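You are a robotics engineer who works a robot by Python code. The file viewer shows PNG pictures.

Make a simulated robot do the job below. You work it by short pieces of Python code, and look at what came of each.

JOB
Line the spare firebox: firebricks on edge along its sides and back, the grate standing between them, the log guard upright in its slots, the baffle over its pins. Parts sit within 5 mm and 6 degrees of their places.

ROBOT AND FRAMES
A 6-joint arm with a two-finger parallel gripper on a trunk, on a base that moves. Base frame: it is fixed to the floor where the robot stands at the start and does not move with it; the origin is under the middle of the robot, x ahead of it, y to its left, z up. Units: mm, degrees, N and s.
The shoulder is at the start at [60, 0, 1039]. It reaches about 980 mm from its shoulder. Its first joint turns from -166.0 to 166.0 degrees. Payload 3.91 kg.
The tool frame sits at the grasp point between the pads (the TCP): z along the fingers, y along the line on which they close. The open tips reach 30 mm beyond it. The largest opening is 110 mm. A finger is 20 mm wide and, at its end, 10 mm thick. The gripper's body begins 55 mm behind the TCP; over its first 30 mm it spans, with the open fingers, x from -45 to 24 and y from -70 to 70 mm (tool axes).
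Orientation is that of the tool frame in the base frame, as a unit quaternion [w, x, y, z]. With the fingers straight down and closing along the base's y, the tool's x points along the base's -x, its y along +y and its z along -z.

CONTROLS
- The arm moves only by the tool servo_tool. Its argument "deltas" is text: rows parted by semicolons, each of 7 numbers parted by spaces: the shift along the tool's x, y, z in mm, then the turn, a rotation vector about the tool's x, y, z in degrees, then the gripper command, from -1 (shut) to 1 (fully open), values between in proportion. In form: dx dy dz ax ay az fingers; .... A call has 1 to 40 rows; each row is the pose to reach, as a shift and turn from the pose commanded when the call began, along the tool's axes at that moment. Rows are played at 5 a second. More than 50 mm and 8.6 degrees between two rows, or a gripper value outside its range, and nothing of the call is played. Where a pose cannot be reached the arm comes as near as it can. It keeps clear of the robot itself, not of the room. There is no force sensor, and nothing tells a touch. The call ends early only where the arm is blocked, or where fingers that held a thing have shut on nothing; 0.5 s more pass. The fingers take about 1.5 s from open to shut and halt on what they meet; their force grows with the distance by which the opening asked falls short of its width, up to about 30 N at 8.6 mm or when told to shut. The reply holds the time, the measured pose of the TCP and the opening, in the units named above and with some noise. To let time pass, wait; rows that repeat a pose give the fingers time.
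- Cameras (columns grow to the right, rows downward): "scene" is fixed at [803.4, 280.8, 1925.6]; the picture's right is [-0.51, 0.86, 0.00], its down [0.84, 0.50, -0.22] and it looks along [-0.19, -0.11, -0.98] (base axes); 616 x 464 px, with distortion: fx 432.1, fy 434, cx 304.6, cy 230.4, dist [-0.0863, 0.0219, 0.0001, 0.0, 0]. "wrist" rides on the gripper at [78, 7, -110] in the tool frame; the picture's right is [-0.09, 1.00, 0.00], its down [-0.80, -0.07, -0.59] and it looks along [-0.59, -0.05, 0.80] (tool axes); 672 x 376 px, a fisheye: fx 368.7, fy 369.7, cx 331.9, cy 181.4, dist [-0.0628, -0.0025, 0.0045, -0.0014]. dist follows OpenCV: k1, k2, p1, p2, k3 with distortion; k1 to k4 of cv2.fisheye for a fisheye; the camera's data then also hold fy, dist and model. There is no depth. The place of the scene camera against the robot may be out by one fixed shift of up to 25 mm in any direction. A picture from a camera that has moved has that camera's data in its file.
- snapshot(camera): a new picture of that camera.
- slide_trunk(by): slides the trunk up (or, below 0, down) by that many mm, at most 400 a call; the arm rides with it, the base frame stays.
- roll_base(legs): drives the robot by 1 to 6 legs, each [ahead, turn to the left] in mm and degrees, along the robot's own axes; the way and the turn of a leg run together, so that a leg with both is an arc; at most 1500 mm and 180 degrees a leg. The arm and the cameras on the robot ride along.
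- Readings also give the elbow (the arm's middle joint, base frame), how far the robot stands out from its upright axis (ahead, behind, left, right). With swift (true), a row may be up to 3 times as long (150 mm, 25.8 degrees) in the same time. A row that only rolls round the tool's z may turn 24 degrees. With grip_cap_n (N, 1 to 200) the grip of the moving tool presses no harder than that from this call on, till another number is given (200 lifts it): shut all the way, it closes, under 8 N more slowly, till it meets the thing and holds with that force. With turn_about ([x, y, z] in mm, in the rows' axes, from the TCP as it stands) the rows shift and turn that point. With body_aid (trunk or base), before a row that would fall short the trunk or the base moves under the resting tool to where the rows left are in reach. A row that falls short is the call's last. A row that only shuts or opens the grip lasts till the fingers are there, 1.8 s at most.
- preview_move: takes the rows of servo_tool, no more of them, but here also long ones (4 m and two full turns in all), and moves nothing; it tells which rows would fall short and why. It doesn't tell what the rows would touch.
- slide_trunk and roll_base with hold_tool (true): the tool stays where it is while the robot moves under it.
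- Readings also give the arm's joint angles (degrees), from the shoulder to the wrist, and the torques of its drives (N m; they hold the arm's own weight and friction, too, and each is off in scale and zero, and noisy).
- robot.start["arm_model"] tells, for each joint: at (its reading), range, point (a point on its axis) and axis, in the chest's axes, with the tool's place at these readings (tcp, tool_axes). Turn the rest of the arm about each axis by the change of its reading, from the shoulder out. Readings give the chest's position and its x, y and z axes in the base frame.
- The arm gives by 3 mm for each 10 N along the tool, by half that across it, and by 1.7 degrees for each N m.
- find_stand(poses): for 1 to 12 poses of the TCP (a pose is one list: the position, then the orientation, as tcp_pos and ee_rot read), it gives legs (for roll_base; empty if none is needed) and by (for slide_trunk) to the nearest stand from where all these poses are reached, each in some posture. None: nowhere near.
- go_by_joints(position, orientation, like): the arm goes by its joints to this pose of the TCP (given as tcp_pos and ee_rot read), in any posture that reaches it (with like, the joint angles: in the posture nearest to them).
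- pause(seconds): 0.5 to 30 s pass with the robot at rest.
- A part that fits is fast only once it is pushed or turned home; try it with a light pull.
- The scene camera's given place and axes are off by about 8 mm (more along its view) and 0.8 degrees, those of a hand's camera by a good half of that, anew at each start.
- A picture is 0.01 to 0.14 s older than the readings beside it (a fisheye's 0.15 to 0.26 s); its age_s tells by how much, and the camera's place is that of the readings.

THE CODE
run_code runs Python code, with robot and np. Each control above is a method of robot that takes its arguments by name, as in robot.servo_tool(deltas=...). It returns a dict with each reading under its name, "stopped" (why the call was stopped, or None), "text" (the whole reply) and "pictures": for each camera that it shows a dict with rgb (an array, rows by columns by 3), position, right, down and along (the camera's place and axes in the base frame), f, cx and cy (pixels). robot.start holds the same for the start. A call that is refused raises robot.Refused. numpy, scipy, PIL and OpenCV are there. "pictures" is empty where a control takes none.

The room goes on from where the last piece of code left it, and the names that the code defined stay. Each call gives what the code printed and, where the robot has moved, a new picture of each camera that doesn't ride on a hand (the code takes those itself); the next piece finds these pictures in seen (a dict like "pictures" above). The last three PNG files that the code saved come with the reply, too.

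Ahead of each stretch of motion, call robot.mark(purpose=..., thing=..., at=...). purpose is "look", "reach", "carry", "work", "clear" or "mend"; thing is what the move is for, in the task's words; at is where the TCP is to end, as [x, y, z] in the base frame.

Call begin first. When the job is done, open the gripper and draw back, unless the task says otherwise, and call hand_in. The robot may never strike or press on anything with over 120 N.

Request:
begin()

```text
The code runs in /workdir/runs/start0.
time: 0.0
tcp_pos: [424.8, -65.5, 1195.5]
ee_rot: [0.0, 0.0, 1.0, 0.0]
finger_gap: 110.1
joint angles: [10.4, -5.3, 0.0, 107.4, 0.0, 77.9, -10.3]
joint torques: [-0.07, -9.75, 0.16, -7.82, 0.01, -0.03, 0.06]
elbow: [58.3, -1.5, 1439.1]
trunk travel left (down, up): [-464.0, 146.0]
robot x, y, heading: [-0.6, -0.1, -0.0]
stands out: [469.0, 260.0, 263.0, 263.0]
chest position: [-0.8, 0.2, 1039.0]
chest axes: [[1.0, 0.0, 0.0], [0.0, 1.0, 0.0], [0.0, 0.0, 1.0]]
at 0 s; pictures: scene
```

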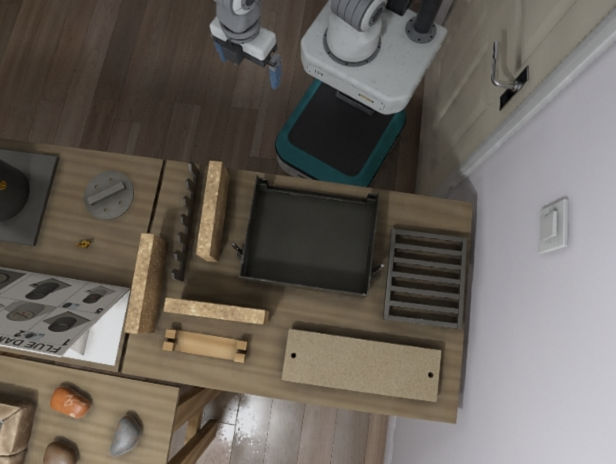

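```python
import cv2
from PIL import Image
s=robot.start
for k,v in s.items():
    if k!='pictures': print(k,':',v)
for c,p in s['pictures'].items():
    print(c,{k:v for k,v in p.items() if k!='rgb'})
im=s['pictures']['scene']['rgb']
Image.fromarray(im[130:440,100:500]).resize((1600,1240),Image.BICUBIC).save('s0.png')
w=robot.snapshot(camera='wrist')
print(w['text'])
p=w['pictures']['wrist'];print({k:v for k,v in p.items() if k!='rgb'})
Image.fromarray(p['rgb']).resize((1344,752),Image.BICUBIC).save('w0.png')
```

```text
stopped : None
text : time: 0.0
tcp_pos: [424.8, -65.5, 1195.5]
ee_rot: [0.0, 0.0, 1.0, 0.0]
finger_gap: 110.1
joint angles: [10.4, -5.3, 0.0, 107.4, 0.0, 77.9, -10.3]
joint torques: [-0.07, -9.75, 0.16, -7.82, 0.01, -0.03, 0.06]
elbow: [58.3, -1.5, 1439.1]
trunk travel left (down, up): [-464.0, 146.0]
robot x, y, heading: [-0.6, -0.1, -0.0]
stands out: [469.0, 260.0, 263.0, 263.0]
chest position: [-0.8, 0.2, 1039.0]
chest axes: [[1.0, 0.0, 0.0], [0.0, 1.0, 0.0], [0.0, 0.0, 1.0]]
time : 0.0
tcp_pos : [424.8, -65.5, 1195.5]
ee_rot : [0.0, 0.0, 1.0, 0.0]
finger_gap : 110.1
joint angles : [10.4, -5.3, 0.0, 107.4, 0.0, 77.9, -10.3]
joint torques : [-0.07, -9.75, 0.16, -7.82, 0.01, -0.03, 0.06]
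elbow : [58.3, -1.5, 1439.1]
trunk travel left (down, up) : [-464.0, 146.0]
robot x, y, heading : [-0.6, -0.1, -0.0]
stands out : [469.0, 260.0, 263.0, 263.0]
chest position : [-0.8, 0.2, 1039.0]
chest axes : [[1.0, 0.0, 0.0], [0.0, 1.0, 0.0], [0.0, 0.0, 1.0]]
arm_model : {'at': [10.37, -5.33, 0.0, 107.42, -0.01, 77.91, -10.34], 'range': [[-164.0, 164.0], [-84.0, 118.0], [0.0, 0.0], [2.0, 147.0], [-164.0, 164.0], [-115.0, 115.0], [-172.0, 172.0]], 'point': [[60.0, 0.0, -159.8], [60.0, 0.0, 0.2], [49.0, 2.0, 119.6], [60.4, -0.1, 401.9], [182.1, -22.4, 414.1], [424.1, -66.7, 361.4], [424.1, -66.7, 291.4]], 'axis': [[0.0, 0.0, -1.0], [0.18, 0.9837, 0.0], [0.0, 0.0, 0.0], [0.18, 0.9837, 0.0], [0.9619, -0.176, -0.2094], [0.1799, 0.9837, -0.0002], [0.0001, -0.0002, -1.0]], 'slides': [False, False, False, False, False, False, False], 'tcp': [424.1, -66.7, 156.4], 'tool_axes': [[-1.0, 0.0004, -0.0001], [0.0004, 1.0, -0.0002], [0.0001, -0.0002, -1.0]]}
scene {'position': array([ 803.4,  280.8, 1925.6]), 'right': array([-0.514 ,  0.8578,  0.    ]), 'down': array([ 0.8374,  0.5017, -0.2168]), 'along': array([-0.186 , -0.1114, -0.9762]), 'f': 432.1, 'cx': 304.6, 'cy': 230.4, 'fy': 434.0, 'dist': array([-0.0863,  0.0219,  0.0001,  0.    ,  0.    ]), 'model': 'radial', 'age_s': 0.094}
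wrist {'position': array([ 345.6,  -58.9, 1306.6]), 'right': array([ 8.97e-02,  9.96e-01, -7.00e-04]), 'down': array([ 0.8013, -0.0717,  0.594 ]), 'along': array([ 0.5915, -0.0538, -0.8045]), 'f': 368.7, 'cx': 331.9, 'cy': 181.4, 'fy': 369.7, 'dist': array([-0.0628, -0.0025,  0.0045, -0.0014]), 'model': 'fisheye', 'age_s': 0.214}
taken
{'position': array([ 345.6,  -58.9, 1306.6]), 'right': array([ 8.97e-02,  9.96e-01, -7.00e-04]), 'down': array([ 0.8013, -0.0717,  0.594 ]), 'along': array([ 0.5915, -0.0538, -0.8045]), 'f': 368.7, 'cx': 331.9, 'cy': 181.4, 'fy': 369.7, 'dist': array([-0.0628, -0.0025,  0.0045, -0.0014]), 'model': 'fisheye', 'age_s': 0.214}
at 0 s; pictures: s0.png, w0.png
```

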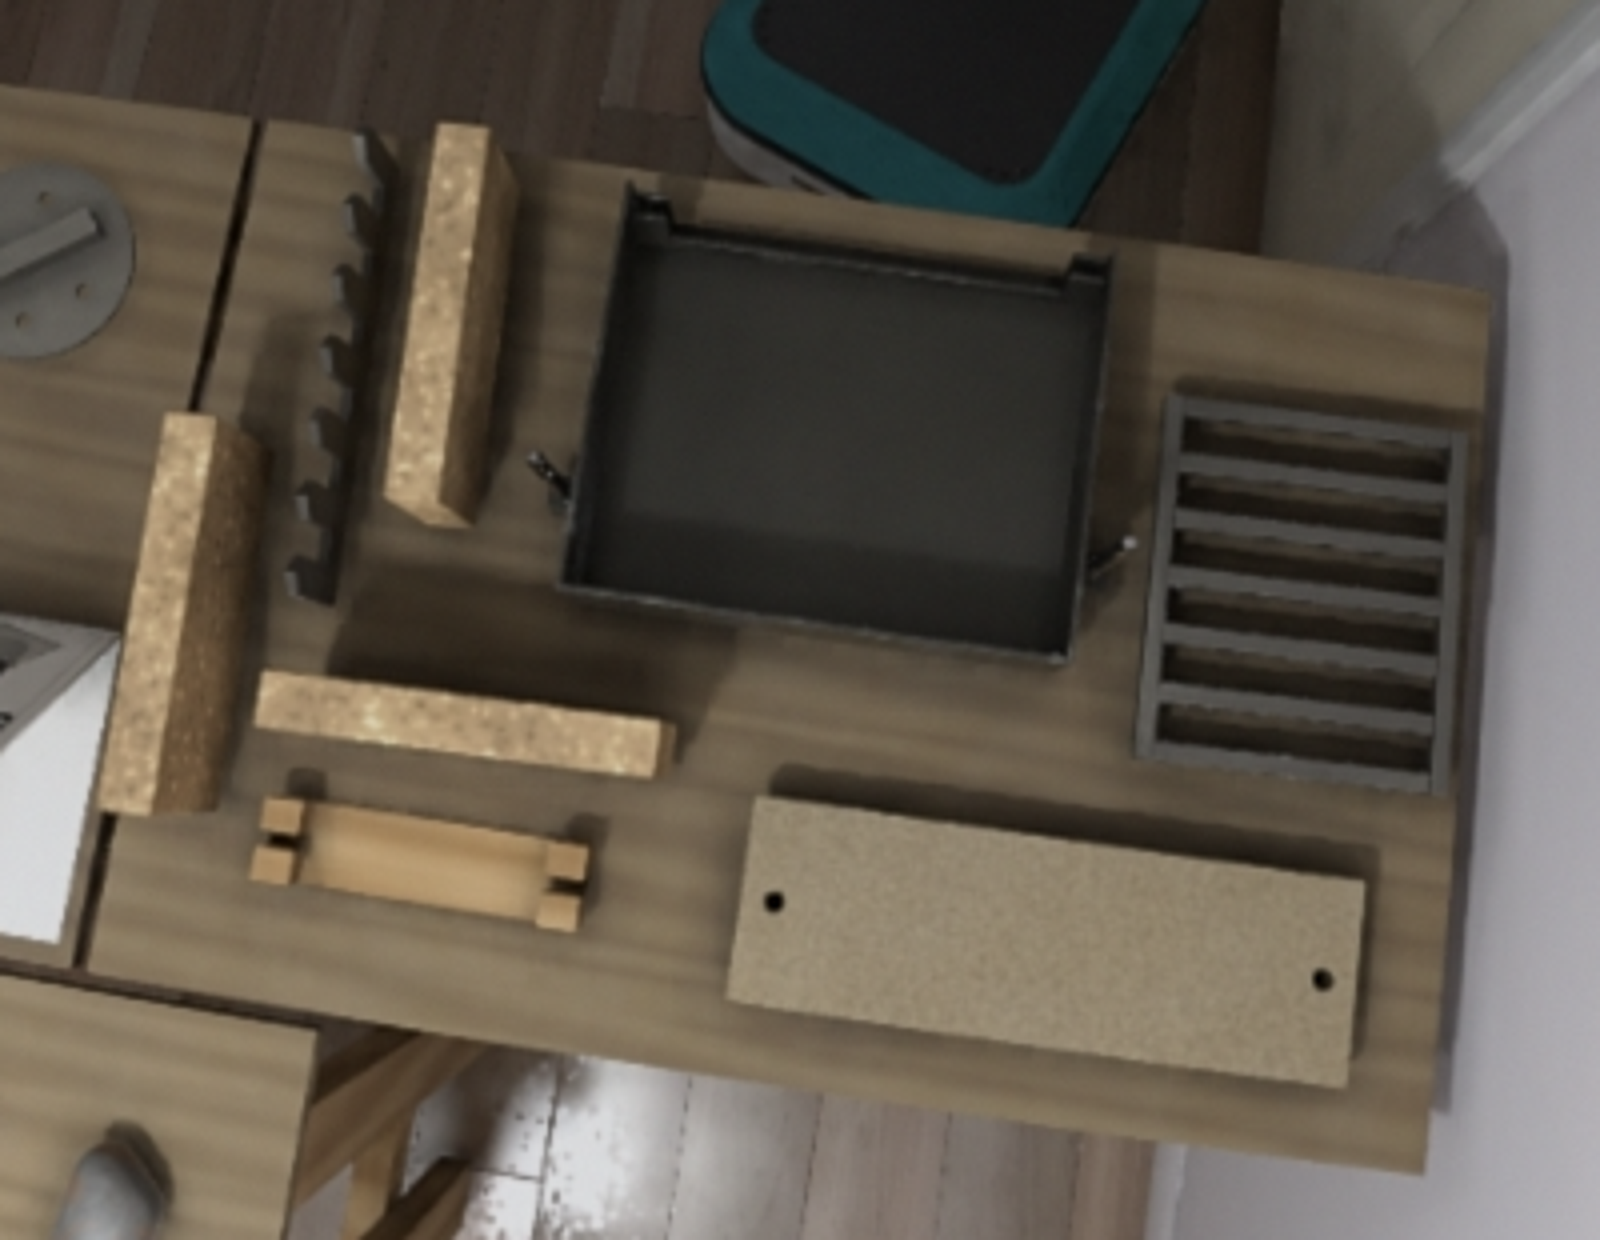

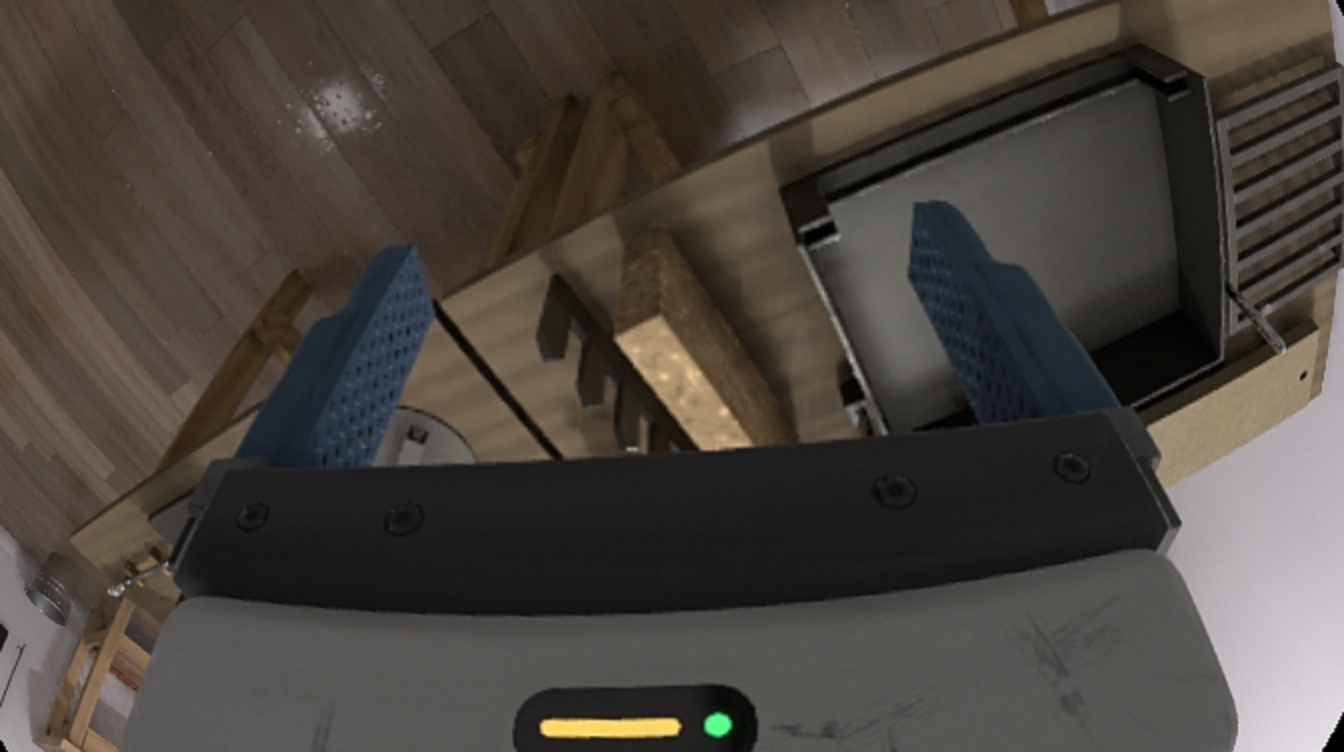

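```python
from scipy.spatial.transform import Rotation as Rot
from scipy.optimize import least_squares
from PIL import ImageDraw
np.set_printoptions(precision=2,suppress=True,linewidth=160)
def KD(p): return np.array([[p['f'],0,p['cx']],[0,p['fy'],p['cy']],[0,0,1.]]),np.array(p['dist'],float)
def CR(p):
    M=np.array([p['right'],p['down'],p['along']],float).T
    u,_,v=np.linalg.svd(M);return u@v
def ray(p,uv):
    K,D=KD(p);uv=np.array(uv,float).reshape(-1,1,2)
    if p['model']=='fisheye': n=cv2.fisheye.undistortPoints(uv,K,D)
    else: n=cv2.undistortPoints(uv,K,D)
    n=n.reshape(-1,2);d=np.c_[n,np.ones(len(n))]@CR(p).T
    return d/np.linalg.norm(d,axis=1)[:,None]
def proj(p,X):
    K,D=KD(p);X=np.array(X,float).reshape(-1,3);c=(X-p['position'])@CR(p)
    if p['model']=='fisheye':
        r=np.hypot(c[:,0],c[:,1]);t=np.arctan2(r,c[:,2]);td=t*(1+D[0]*t**2+D[1]*t**4+D[2]*t**6+D[3]*t**8)
        n=c[:,:2]*(td/np.maximum(r,1e-9))[:,None]
    else:
        n=c[:,:2]/c[:,2:];r2=(n**2).sum(1);x,y=n.T
        g=1+D[0]*r2+D[1]*r2**2+D[4]*r2**3
        n=np.c_[x*g+2*D[2]*x*y+D[3]*(r2+2*x*x),y*g+D[2]*(r2+2*y*y)+2*D[3]*x*y]
    return n*[K[0,0],K[1,1]]+[K[0,2],K[1,2]]
def onz(p,uv,z):
    d=ray(p,uv);return p['position']+d*((z-p['position'][2])/d[:,2])[:,None]
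def tri(obs):
    A=np.zeros((3,3));b=np.zeros(3);L=[]
    for p,uv in obs:
        d=ray(p,uv)[0];M=np.eye(3)-np.outer(d,d);A+=M;b+=M@p['position'];L.append((M,p['position']))
    X=np.linalg.solve(A,b);return X,np.array([np.linalg.norm(M@(X-o)) for M,o in L])
def avg(cam,n=8):
    ps=[robot.snapshot(camera=cam)['pictures'][cam] for i in range(n)]
    p=dict(ps[-1]);p['rgb']=np.mean([q['rgb'].astype(np.float32) for q in ps],0)
    for k in('position','right','down','along'):p[k]=np.mean([q[k] for q in ps],0)
    return p
def crop(p,x0,y0,x1,y1,sc,name,gam=1.,pts=None,lines=None,step=10):
    im=np.clip(p['rgb'].astype(np.float32)/255,0,1)**gam*255
    M=np.array([[sc,0,-x0*sc],[0,sc,-y0*sc]],float)
    o=cv2.warpAffine(im,M,(int((x1-x0)*sc),int((y1-y0)*sc)),flags=cv2.INTER_CUBIC)
    I=Image.fromarray(np.clip(o,0,255).astype(np.uint8));d=ImageDraw.Draw(I)
    for x in range(-(-x0//step)*step,x1,step): d.line([((x-x0)*sc,0),((x-x0)*sc,8)],fill='yellow');d.text(((x-x0)*sc+2,8),str(x),fill='yellow')
    for y in range(-(-y0//step)*step,y1,step): d.line([(0,(y-y0)*sc),(8,(y-y0)*sc)],fill='yellow');d.text((10,(y-y0)*sc-4),str(y),fill='yellow')
    if pts is not None:
        for u,v in pts: a,b=(u-x0)*sc,(v-y0)*sc;d.ellipse([a-2,b-2,a+2,b+2],outline='red')
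    if lines is not None:
        for L in lines:
            d.line([((u-x0)*sc,(v-y0)*sc) for u,v in L],fill=(0,255,255),width=1)
    I.save(name)
S0=avg('scene',12);W0=avg('wrist',12)
crop(S0,220,160,400,310,8,'a.png',0.6)
crop(W0,370,0,672,230,5,'b.png',0.6)
crop(S0,115,150,285,375,6,'c.png',0.7)
```

```text
at 0 s; pictures: a.png, b.png, c.png
```

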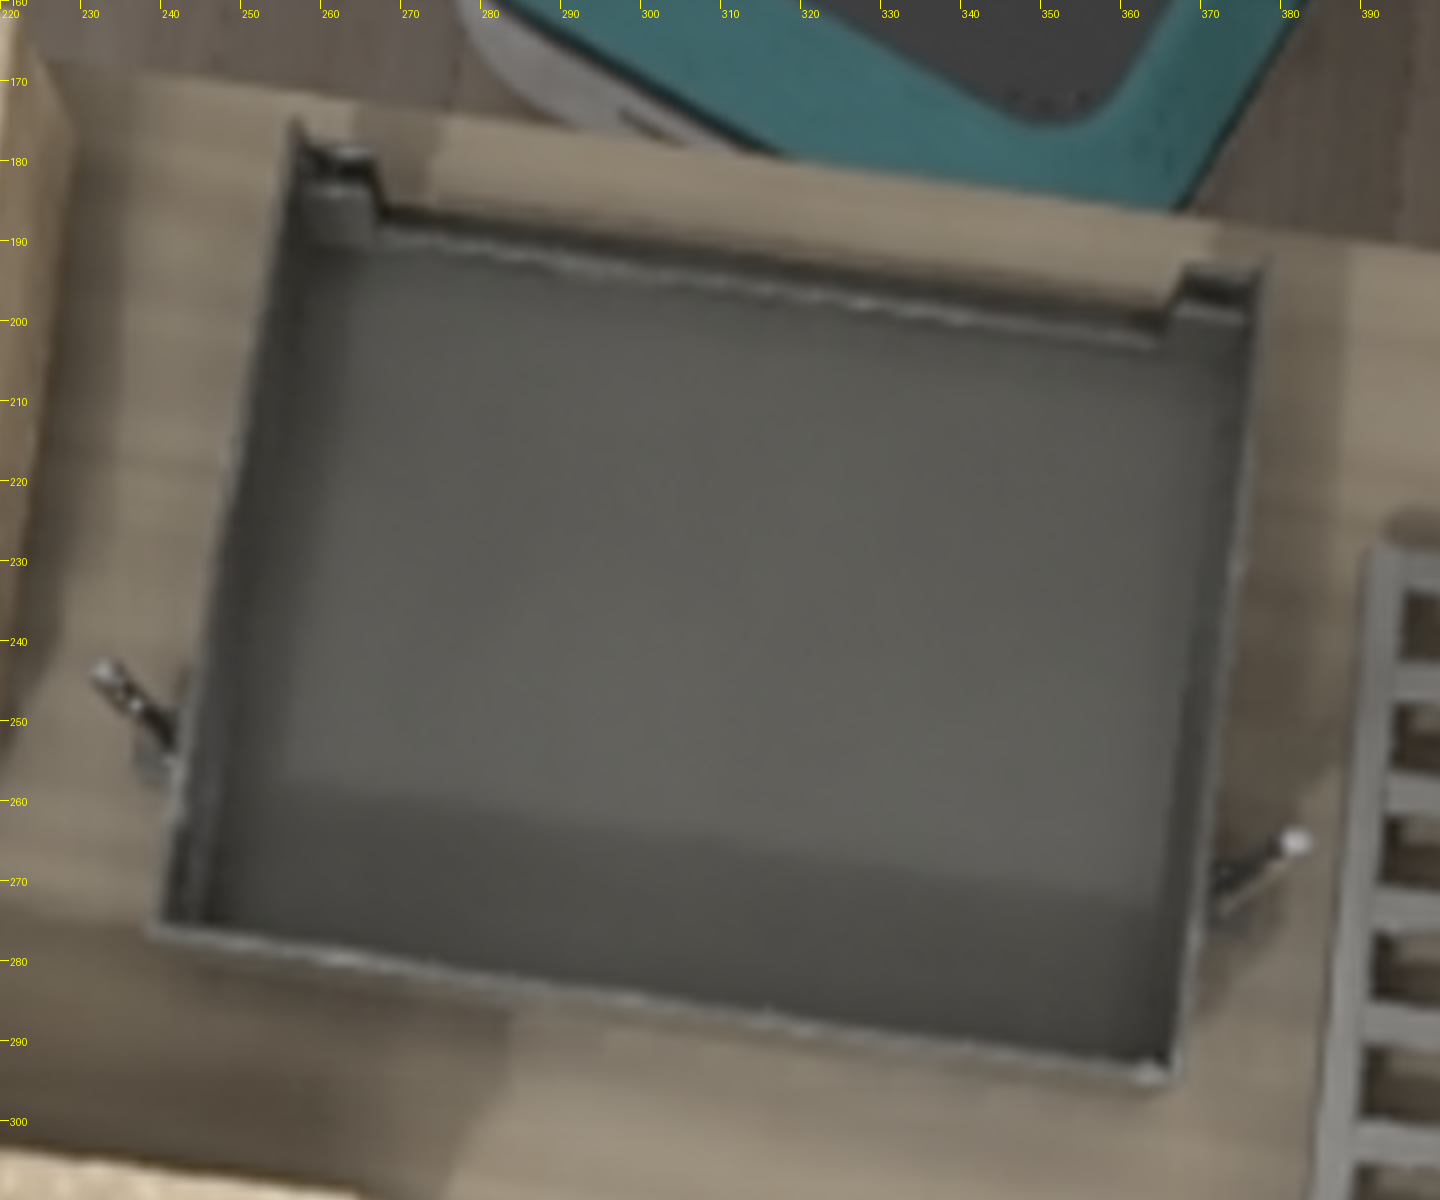

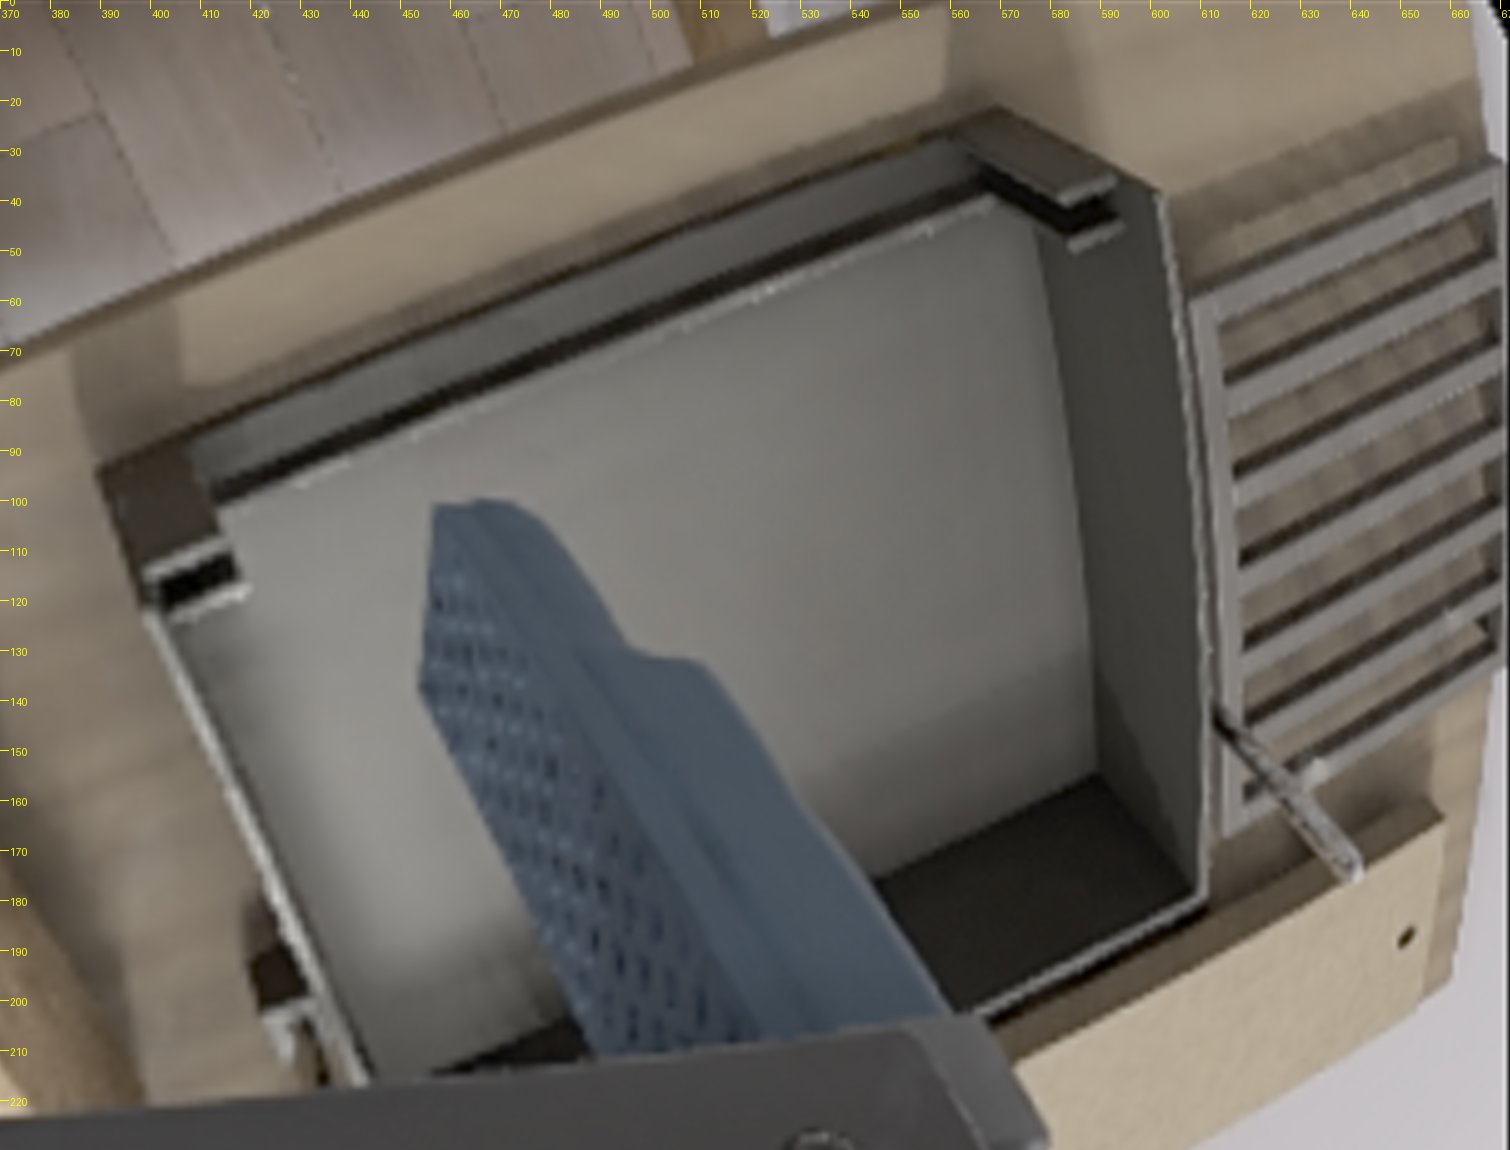

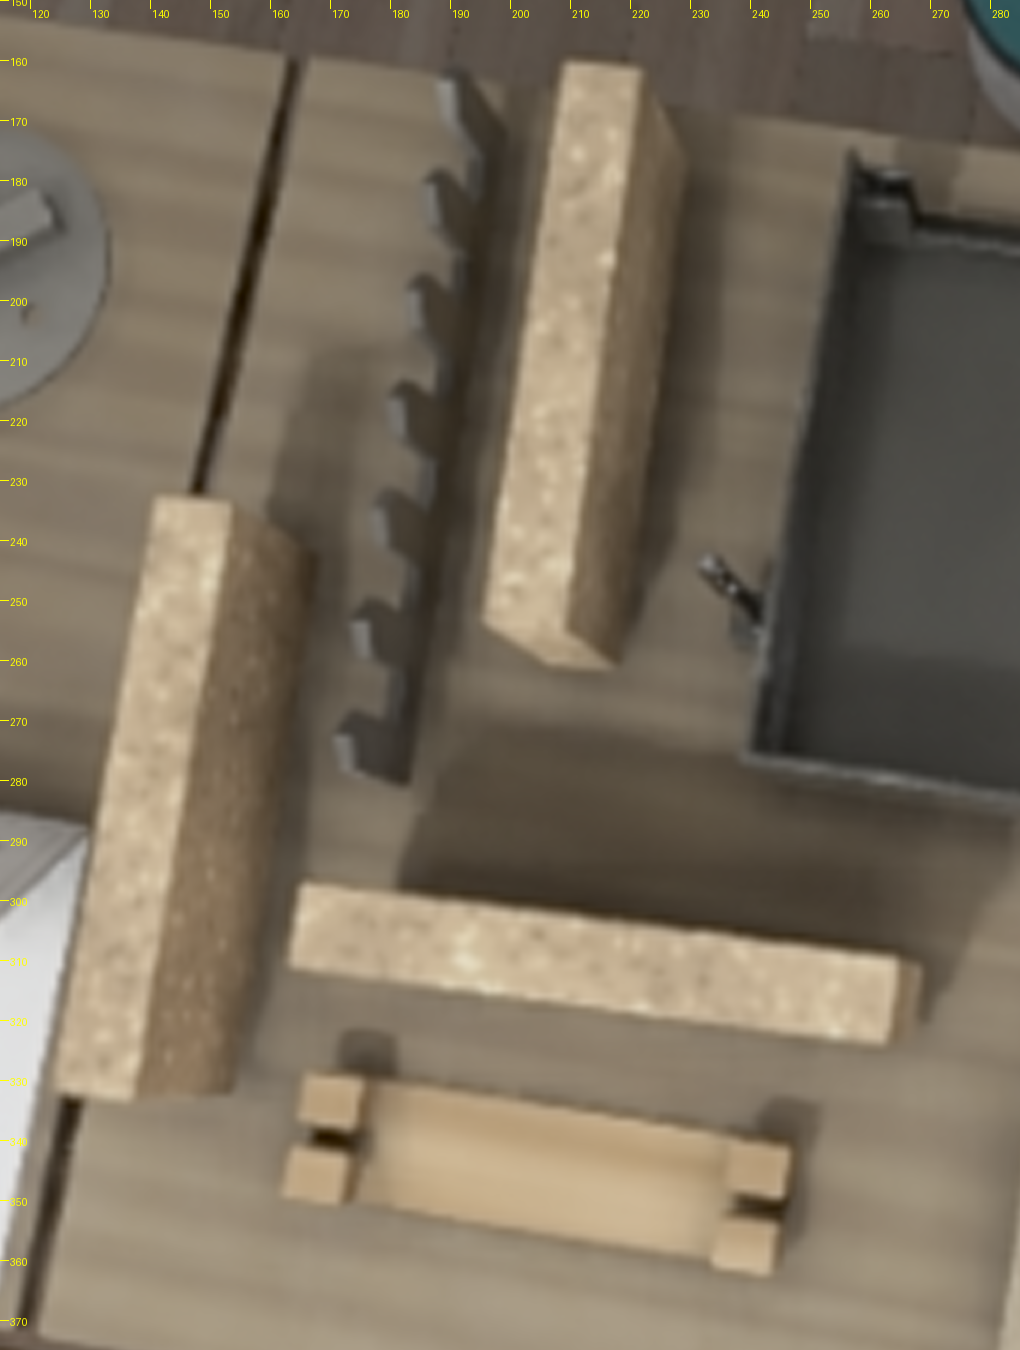

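```python
crop(W0,240,90,420,235,8,'a.png',0.7)
crop(S0,270,215,480,410,7,'b.png',0.7)
pairs={'box back-left top':((366.8,294.8),(610.5,179.5)),'box front-left top':((378.3,192.3),(601.5,38.5)),'box front-right top':((256.8,175.0),(399,122)),
'pinL top':((382,265),(641,174)),'hole L':((430.5,374.7),(651.3,187.3)),'baffle c':((441,350),(658.5,163.5)),'grate c':((391,228),(608,60)),'grate c2':((384,318),(615,167)),
'brick1 a':((209,160.2),(307,169)),'brick1 b':((222,161.3),(329.5,157.5)),'brick1 bot':((229.5,176.5),(331,113))}
for k,(a,b) in pairs.items(): print(k,*tri([(S0,a),(W0,b)]))
```

```text
box back-left top [663.76 372.17 931.44] [7.98 7.98]
box front-left top [433.22 276.12 928.89] [8.87 8.87]
box front-right top [551.33  -1.58 921.83] [4.65 4.65]
pinL top [ 600.78  362.51 1002.03] [7.53 7.53]
hole L [741.48 597.44 881.36] [8.94 8.94]
baffle c [679.36 592.43 879.18] [7.97 7.97]
grate c [478.33 348.24 873.17] [9.02 9.02]
grate c2 [682.89 439.89 873.66] [7.99 7.99]
brick1 a [ 587.59 -113.26  951.79] [3.37 3.37]
brick1 b [573.83 -85.02 951.97] [2.92 2.92]
brick1 bot [572.37 -84.85 840.27] [4.56 4.56]
at 0 s; pictures: a.png, b.png
```

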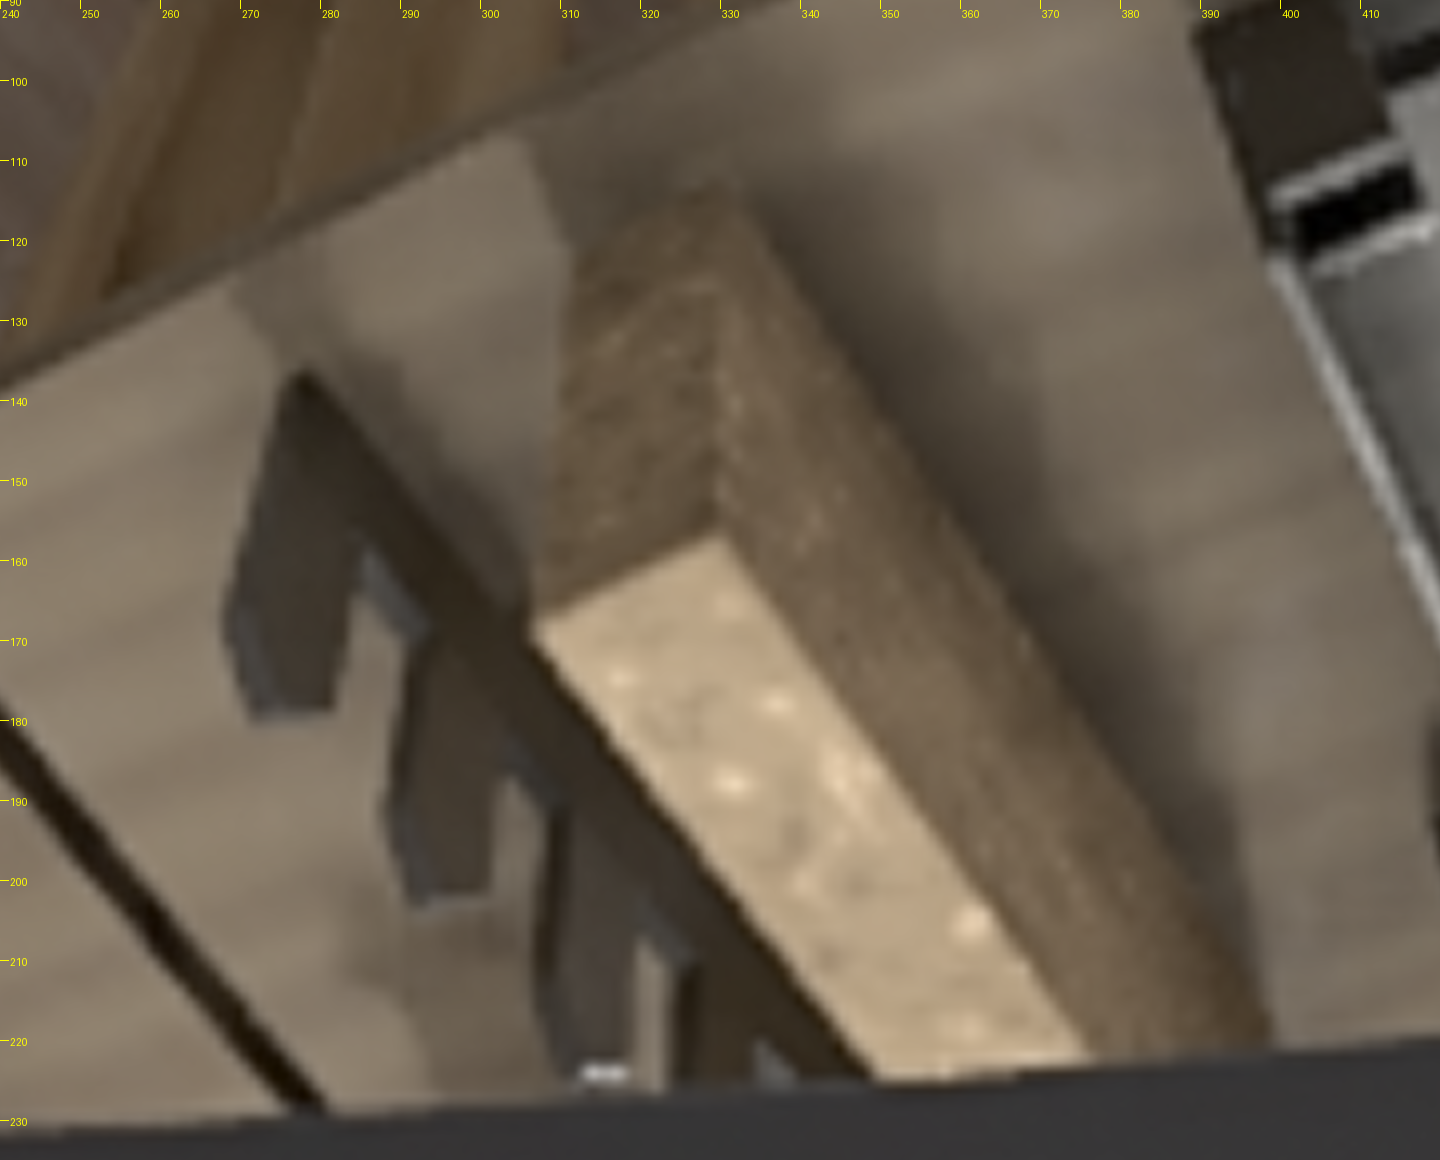

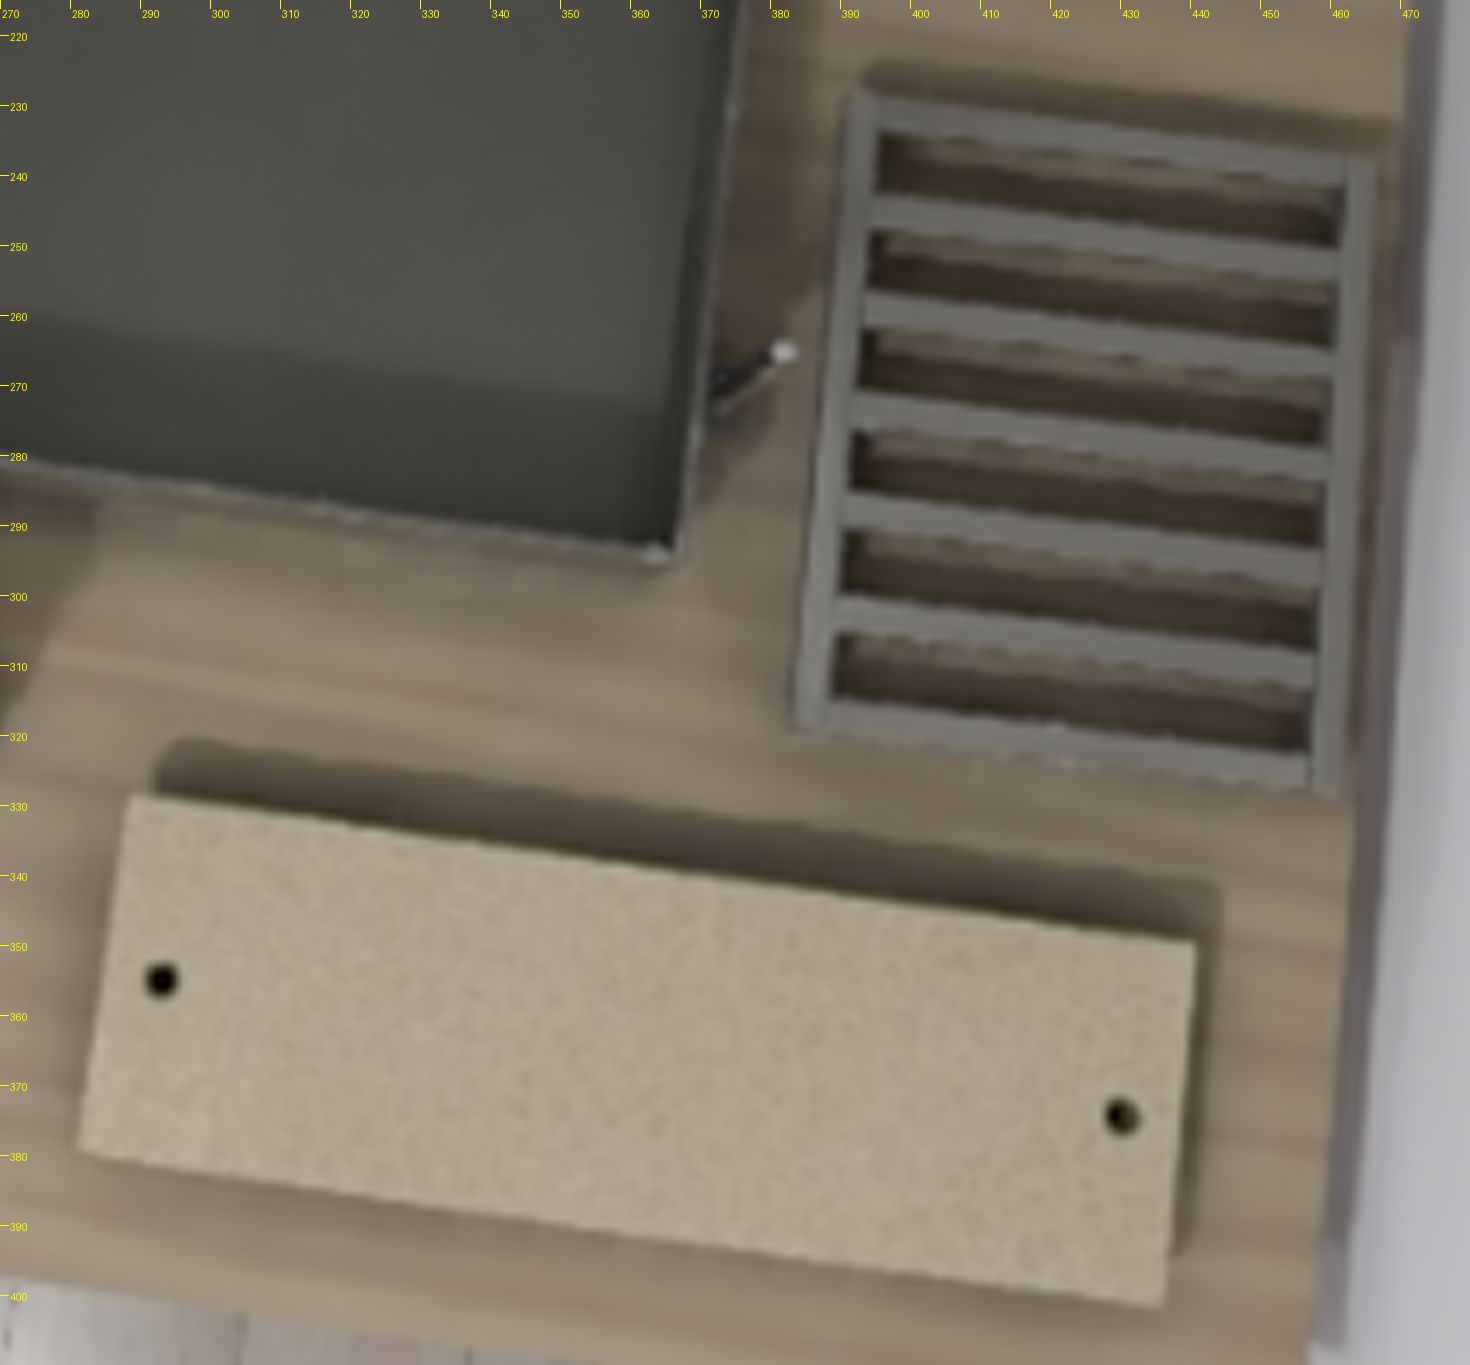

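```python
TH=np.radians(23.0)
def Rz(a): a=np.radians(a);return np.array([[np.cos(a),-np.sin(a),0],[np.sin(a),np.cos(a),0],[0,0,1]])
RT=Rz(23.0)
T=lambda X:np.array(X,float)@RT     # base->table axes
B=lambda X:np.array(X,float)@RT.T
def rep(n,uv,z):
    X=T(onz(S0,uv,z));print(n,'\n',X[:,:2].T,'mean',X.mean(0),'sides',np.linalg.norm(X-np.roll(X,-1,0),axis=1))
rep('box',[(256.8,175),(378.3,192.3),(367.5,295.5),(238.3,276.5)],925)
rep('b1',[(208.8,160),(222,161.3),(209,255.5),(195.3,253.5)],952)
rep('b2',[(140.7,232.2),(153.7,233.5),(137.3,333.3),(124,331.7)],952)
rep('b3',[(165.2,297),(264.5,309.7),(262.5,324.2),(163,310.8)],952)
rep('grate',[(391,228),(466.5,237.3),(461,328.7),(383.3,318.7)],870)
rep('baffle',[(288.5,328.3),(441,349.7),(436.2,401.7),(281,379.3)],875)
rep('holes',[(293.1,355),(430.2,374.4)],875)
rep('pins',[(232.8,243.7),(382,265)],1000)
rep('guard top',[(189,164),(172,273)],915)
rep('guard bot',[(199.5,172),(183,280.5)],838)
rep('table',[(166,159.5),(471,203),(456.5,423),(122,372)],838)
rep('rack',[(165.5,328.5),(246.8,341),(243.7,362.5),(162,349)],870)
print(T([60,0,1039]),T(s['tcp_pos']))
```

```text
box 
 [[ 508.31  511.06  760.66  758.63]
 [-221.02   78.09   78.56 -223.62]] mean [634.67 -72.   925.  ] sides [299.12 249.6  302.19 250.33]
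b1 
 [[ 495.51  494.55  723.3   723.2 ]
 [-337.85 -305.47 -293.9  -326.14]] mean [ 609.14 -315.84  952.  ] sides [ 32.39 229.04  32.24 227.99]
b2 
 [[ 692.1   690.84  918.25  919.48]
 [-463.63 -432.26 -422.39 -453.23]] mean [ 805.16 -442.88  952.  ] sides [ 31.39 227.62  30.86 227.62]
b3 
 [[ 830.2   825.68  857.56  861.03]
 [-375.55 -148.82 -148.31 -374.42]] mean [ 843.62 -261.77  952.  ] sides [226.78  31.88 226.14  30.85]
grate 
 [[580.99 578.26 804.97 805.76]
 [126.55 319.39 320.26 129.94]] mean [692.49 224.03 870.  ] sides [192.86 226.71 190.32 224.8 ]
baffle 
 [[858.98 860.22 979.71 977.17]
 [-92.78 273.95 272.95 -93.28]] mean [919.02  90.21 875.  ] sides [366.74 119.5  366.23 118.19]
holes 
 [[918.54 919.97]
 [-73.14 253.16]] mean [919.26  90.01 875.  ] sides [326.3 326.3]
pins 
 [[ 696.63  698.15]
 [-235.06   92.58]] mean [ 697.39  -71.24 1000.  ] sides [327.64 327.64]
guard top 
 [[ 499.06  771.97]
 [-396.12 -382.83]] mean [ 635.52 -389.47  915.  ] sides [273.24 273.24]
guard bot 
 [[ 490.93  780.7 ]
 [-389.29 -376.  ]] mean [ 635.82 -382.65  838.  ] sides [290.08 290.08]
table 
 [[ 467.9   475.83 1027.53 1023.58]
 [-487.27  337.77  338.29 -484.43]] mean [748.71 -73.91 838.  ] sides [825.08 551.7  822.73 555.68]
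rack 
 [[ 902.44  902.43  952.51  950.96]
 [-386.9  -187.16 -186.47 -385.97]] mean [ 927.09 -286.62  870.  ] sides [199.74  50.09 199.51  48.53]
[  55.23  -23.44 1039.  ] [ 365.44 -226.28 1195.5 ]
at 0 s; pictures: none, as the robot has not moved
```

```python
crop(W0,560,130,672,250,10,'a.png',0.7)
crop(S0,190,0,480,200,5,'b.png',0.8)
crop(S0,0,130,200,464,4,'c.png',0.8,step=20)
for z in (850,880,900): print(z,onz(S0,[(300,42),(305,68),(385,108),(405,103),(447,30)],z))
print(onz(S0,[(276,145),(290,165),(350,176),(405,115)],330))
```

```text
850 [[ 131.7  -137.04  850.  ]
 [ 197.52  -80.89  850.  ]
 [ 190.49  171.25  850.  ]
 [ 147.89  211.48  850.  ]
 [-129.48  208.12  850.  ]]
880 [[ 150.43 -125.39  880.  ]
 [ 214.42  -70.8   880.  ]
 [ 207.58  174.3   880.  ]
 [ 166.17  213.41  880.  ]
 [-103.46  210.15  880.  ]]
900 [[ 162.92 -117.62  900.  ]
 [ 225.68  -64.07  900.  ]
 [ 218.98  176.34  900.  ]
 [ 178.36  214.7   900.  ]
 [ -86.11  211.5   900.  ]]
[[ 261.08 -176.5   330.  ]
 [ 304.43  -84.89  330.  ]
 [ 222.77  139.36  330.  ]
 [-120.97  202.91  330.  ]]
at 0 s; pictures: a.png, b.png, c.png
```

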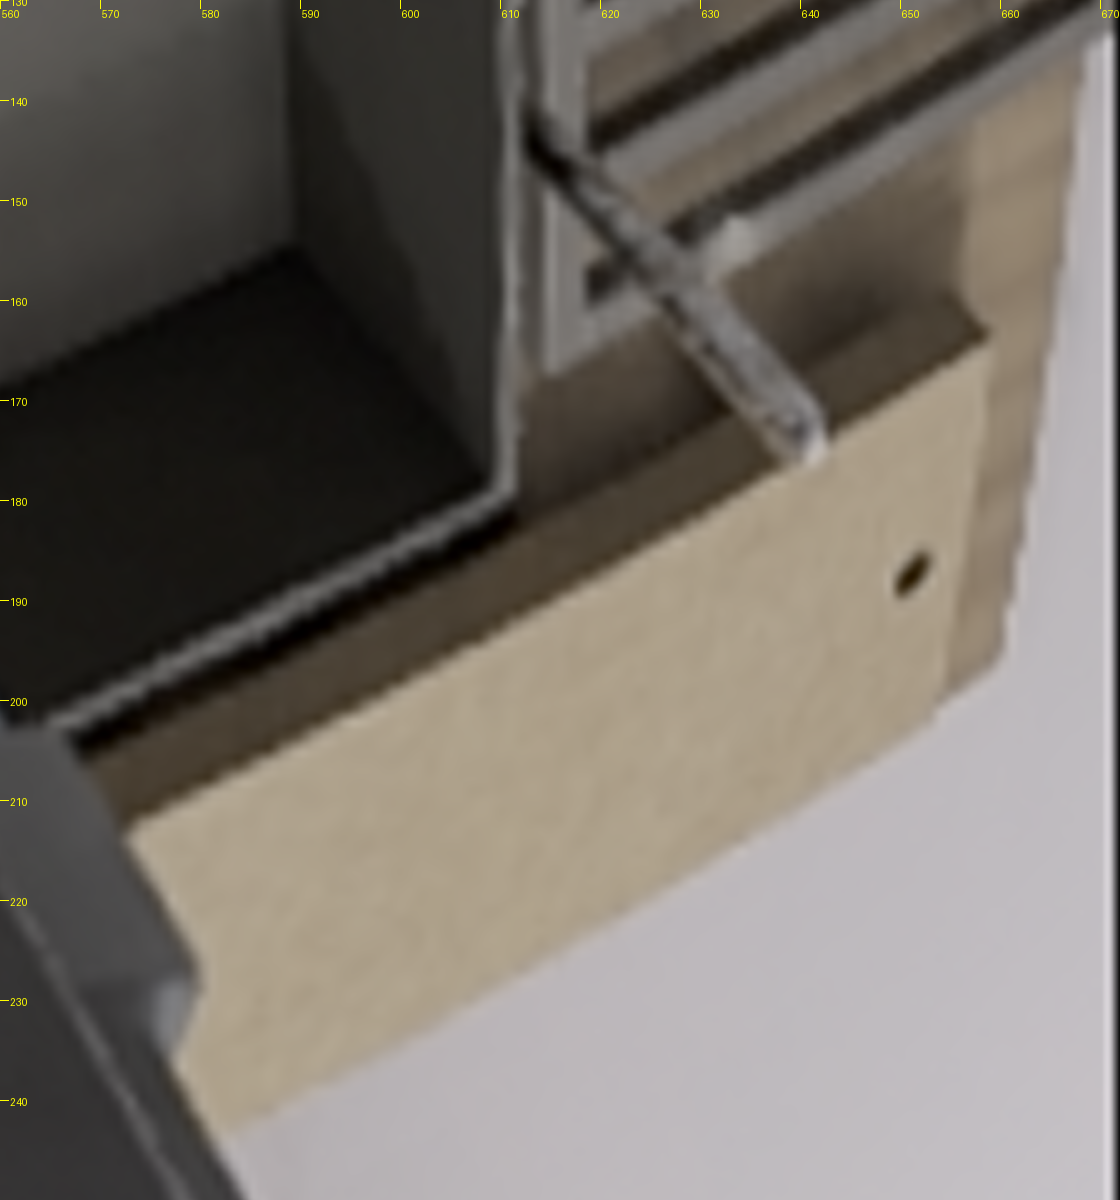

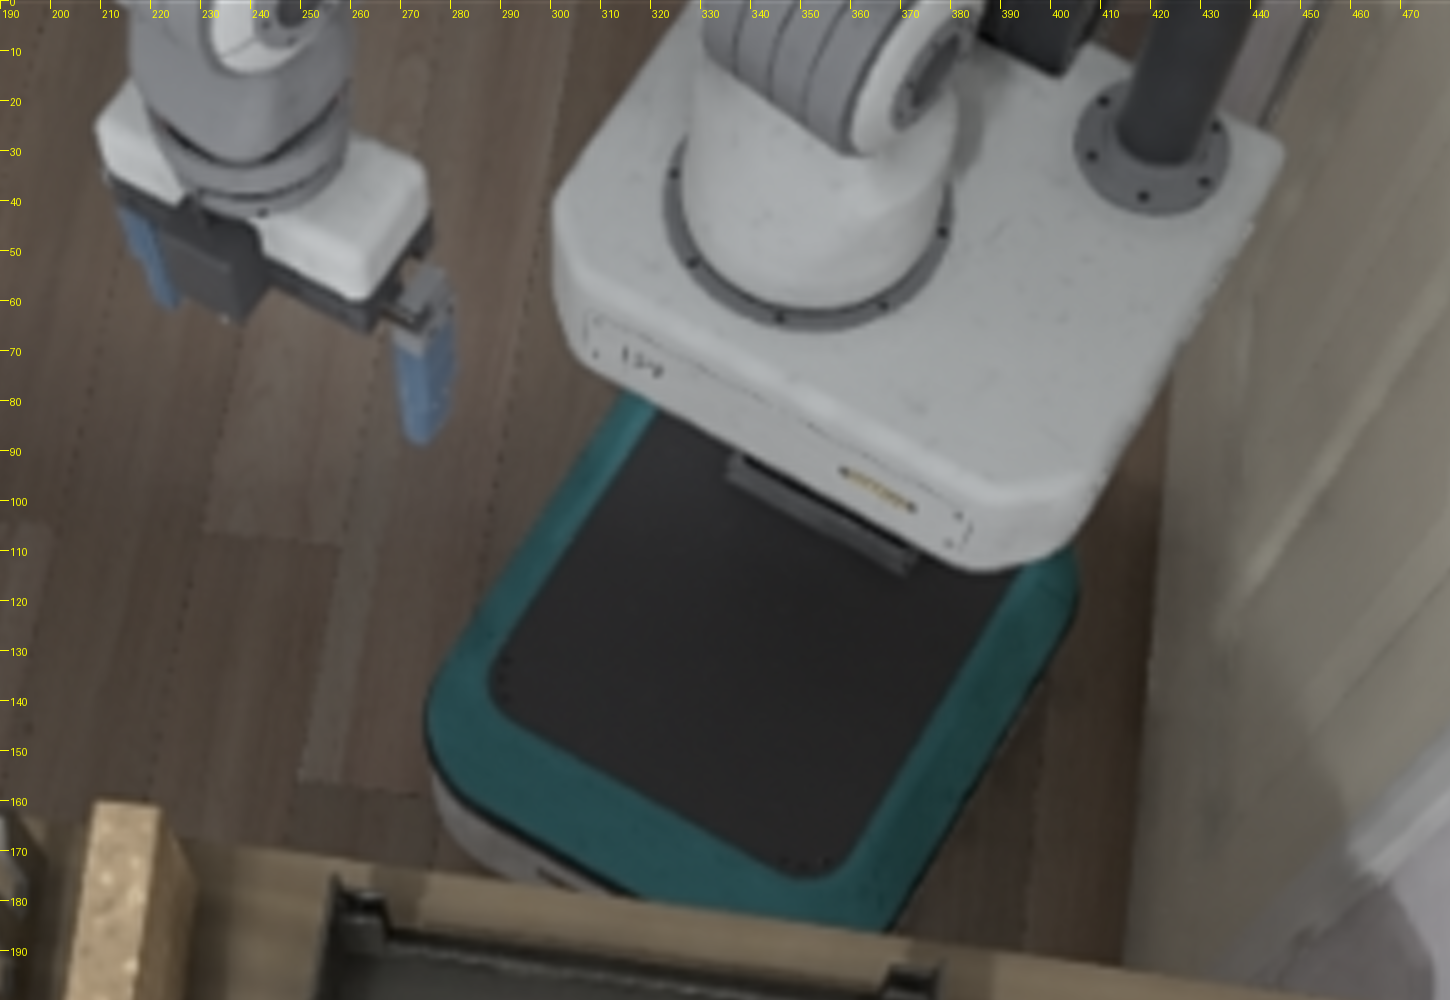

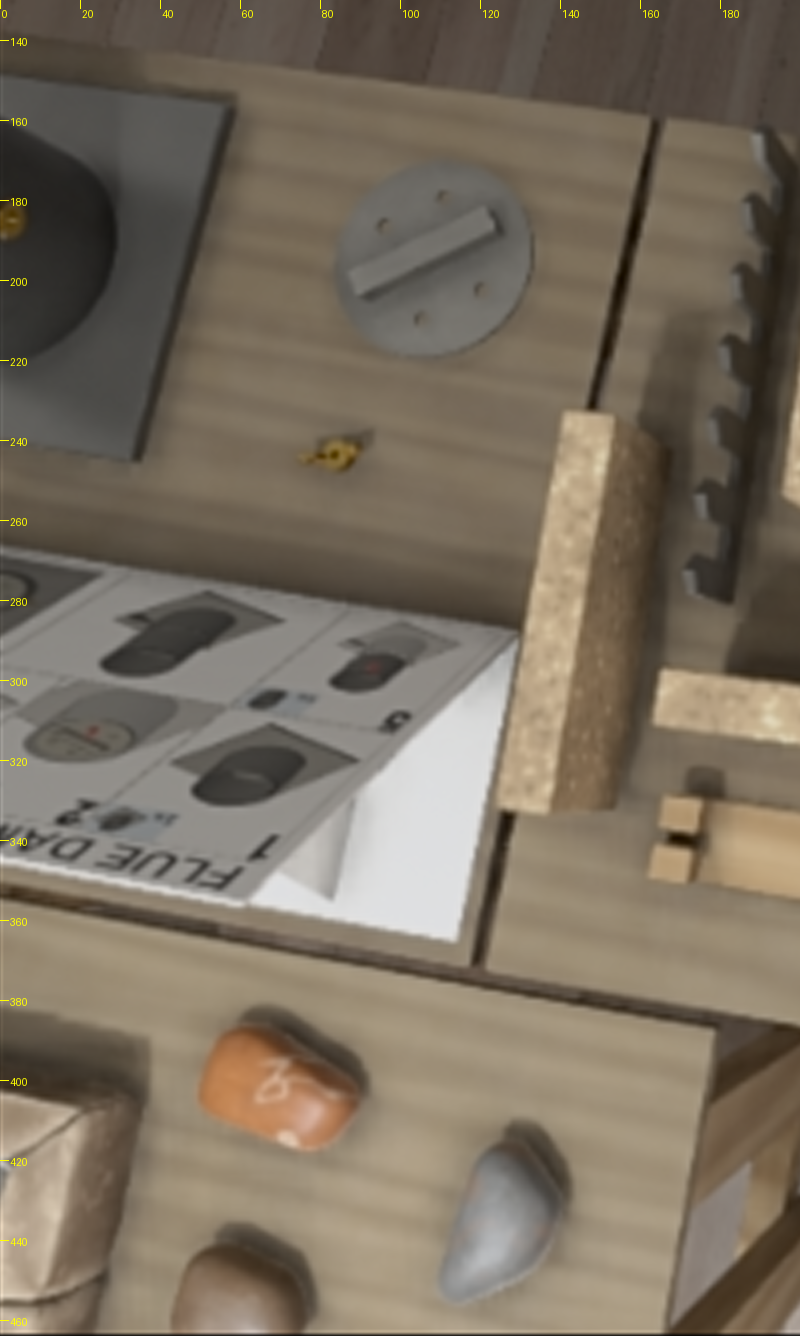

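```python
for i in range(4):
    w=robot.snapshot(camera='wrist');p=w['pictures']['wrist'];print([k for k in w],p['position'].tolist(),p['right'].tolist(),p['along'].tolist())
def Rdown(yaw):  # yaw in table axes: 0 -> camera toward robot, closing along v
    return Rz(23+yaw)@np.diag([-1.,1,-1])
def quat(R): q=Rot.from_matrix(R).as_quat();return [q[3],q[0],q[1],q[2]]
def q2R(q): return Rot.from_quat([q[1],q[2],q[3],q[0]]).as_matrix()
P=[((609,-316,930),3),((800,-443,930),3),((790,-430,1060),3),((844,-262,930),90),((844,-262,1060),90),((692,224,880),0),((692,224,1100),0),((520,-72,905),90),((520,-72,1020),90),((640,60,935),0)]
print(robot.find_stand(poses=[list(map(float,B(p)))+list(map(float,quat(Rdown(y)))) for p,y in P])['text'])
print(T(onz(S0,[(129,287),(113.5,365)],840)))
for z in (1000,1050,1100): print(T(onz(S0,[(62,356)],z)))
print(T(onz(S0,[(414,190),(424,75)],0)))
```

```text
['stopped', 'text', 'taken', 'pictures'] [345.6, -58.9, 1306.6] [0.0897, 0.996, -0.0007] [0.5915, -0.0538, -0.8045]
['stopped', 'text', 'taken', 'pictures'] [345.6, -58.9, 1306.6] [0.0897, 0.996, -0.0007] [0.5915, -0.0538, -0.8045]
['stopped', 'text', 'taken', 'pictures'] [345.6, -58.9, 1306.6] [0.0897, 0.996, -0.0007] [0.5915, -0.0538, -0.8045]
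['stopped', 'text', 'taken', 'pictures'] [345.6, -58.9, 1306.6] [0.0897, 0.996, -0.0007] [0.5915, -0.0538, -0.8045]
legs: [[0.0, -18.4], [237.2, 0.0], [0.0, 18.4]]
by: 100.0
[[ 817.11 -510.08  840.  ]
 [1010.36 -508.37  840.  ]]
[[ 986.68 -557.33 1000.  ]]
[[ 979.26 -530.22 1050.  ]]
[[ 971.83 -503.11 1100.  ]]
[[ 163.42  367.27    0.  ]
 [-451.1   372.87    0.  ]]
at 0 s; pictures: scene
```

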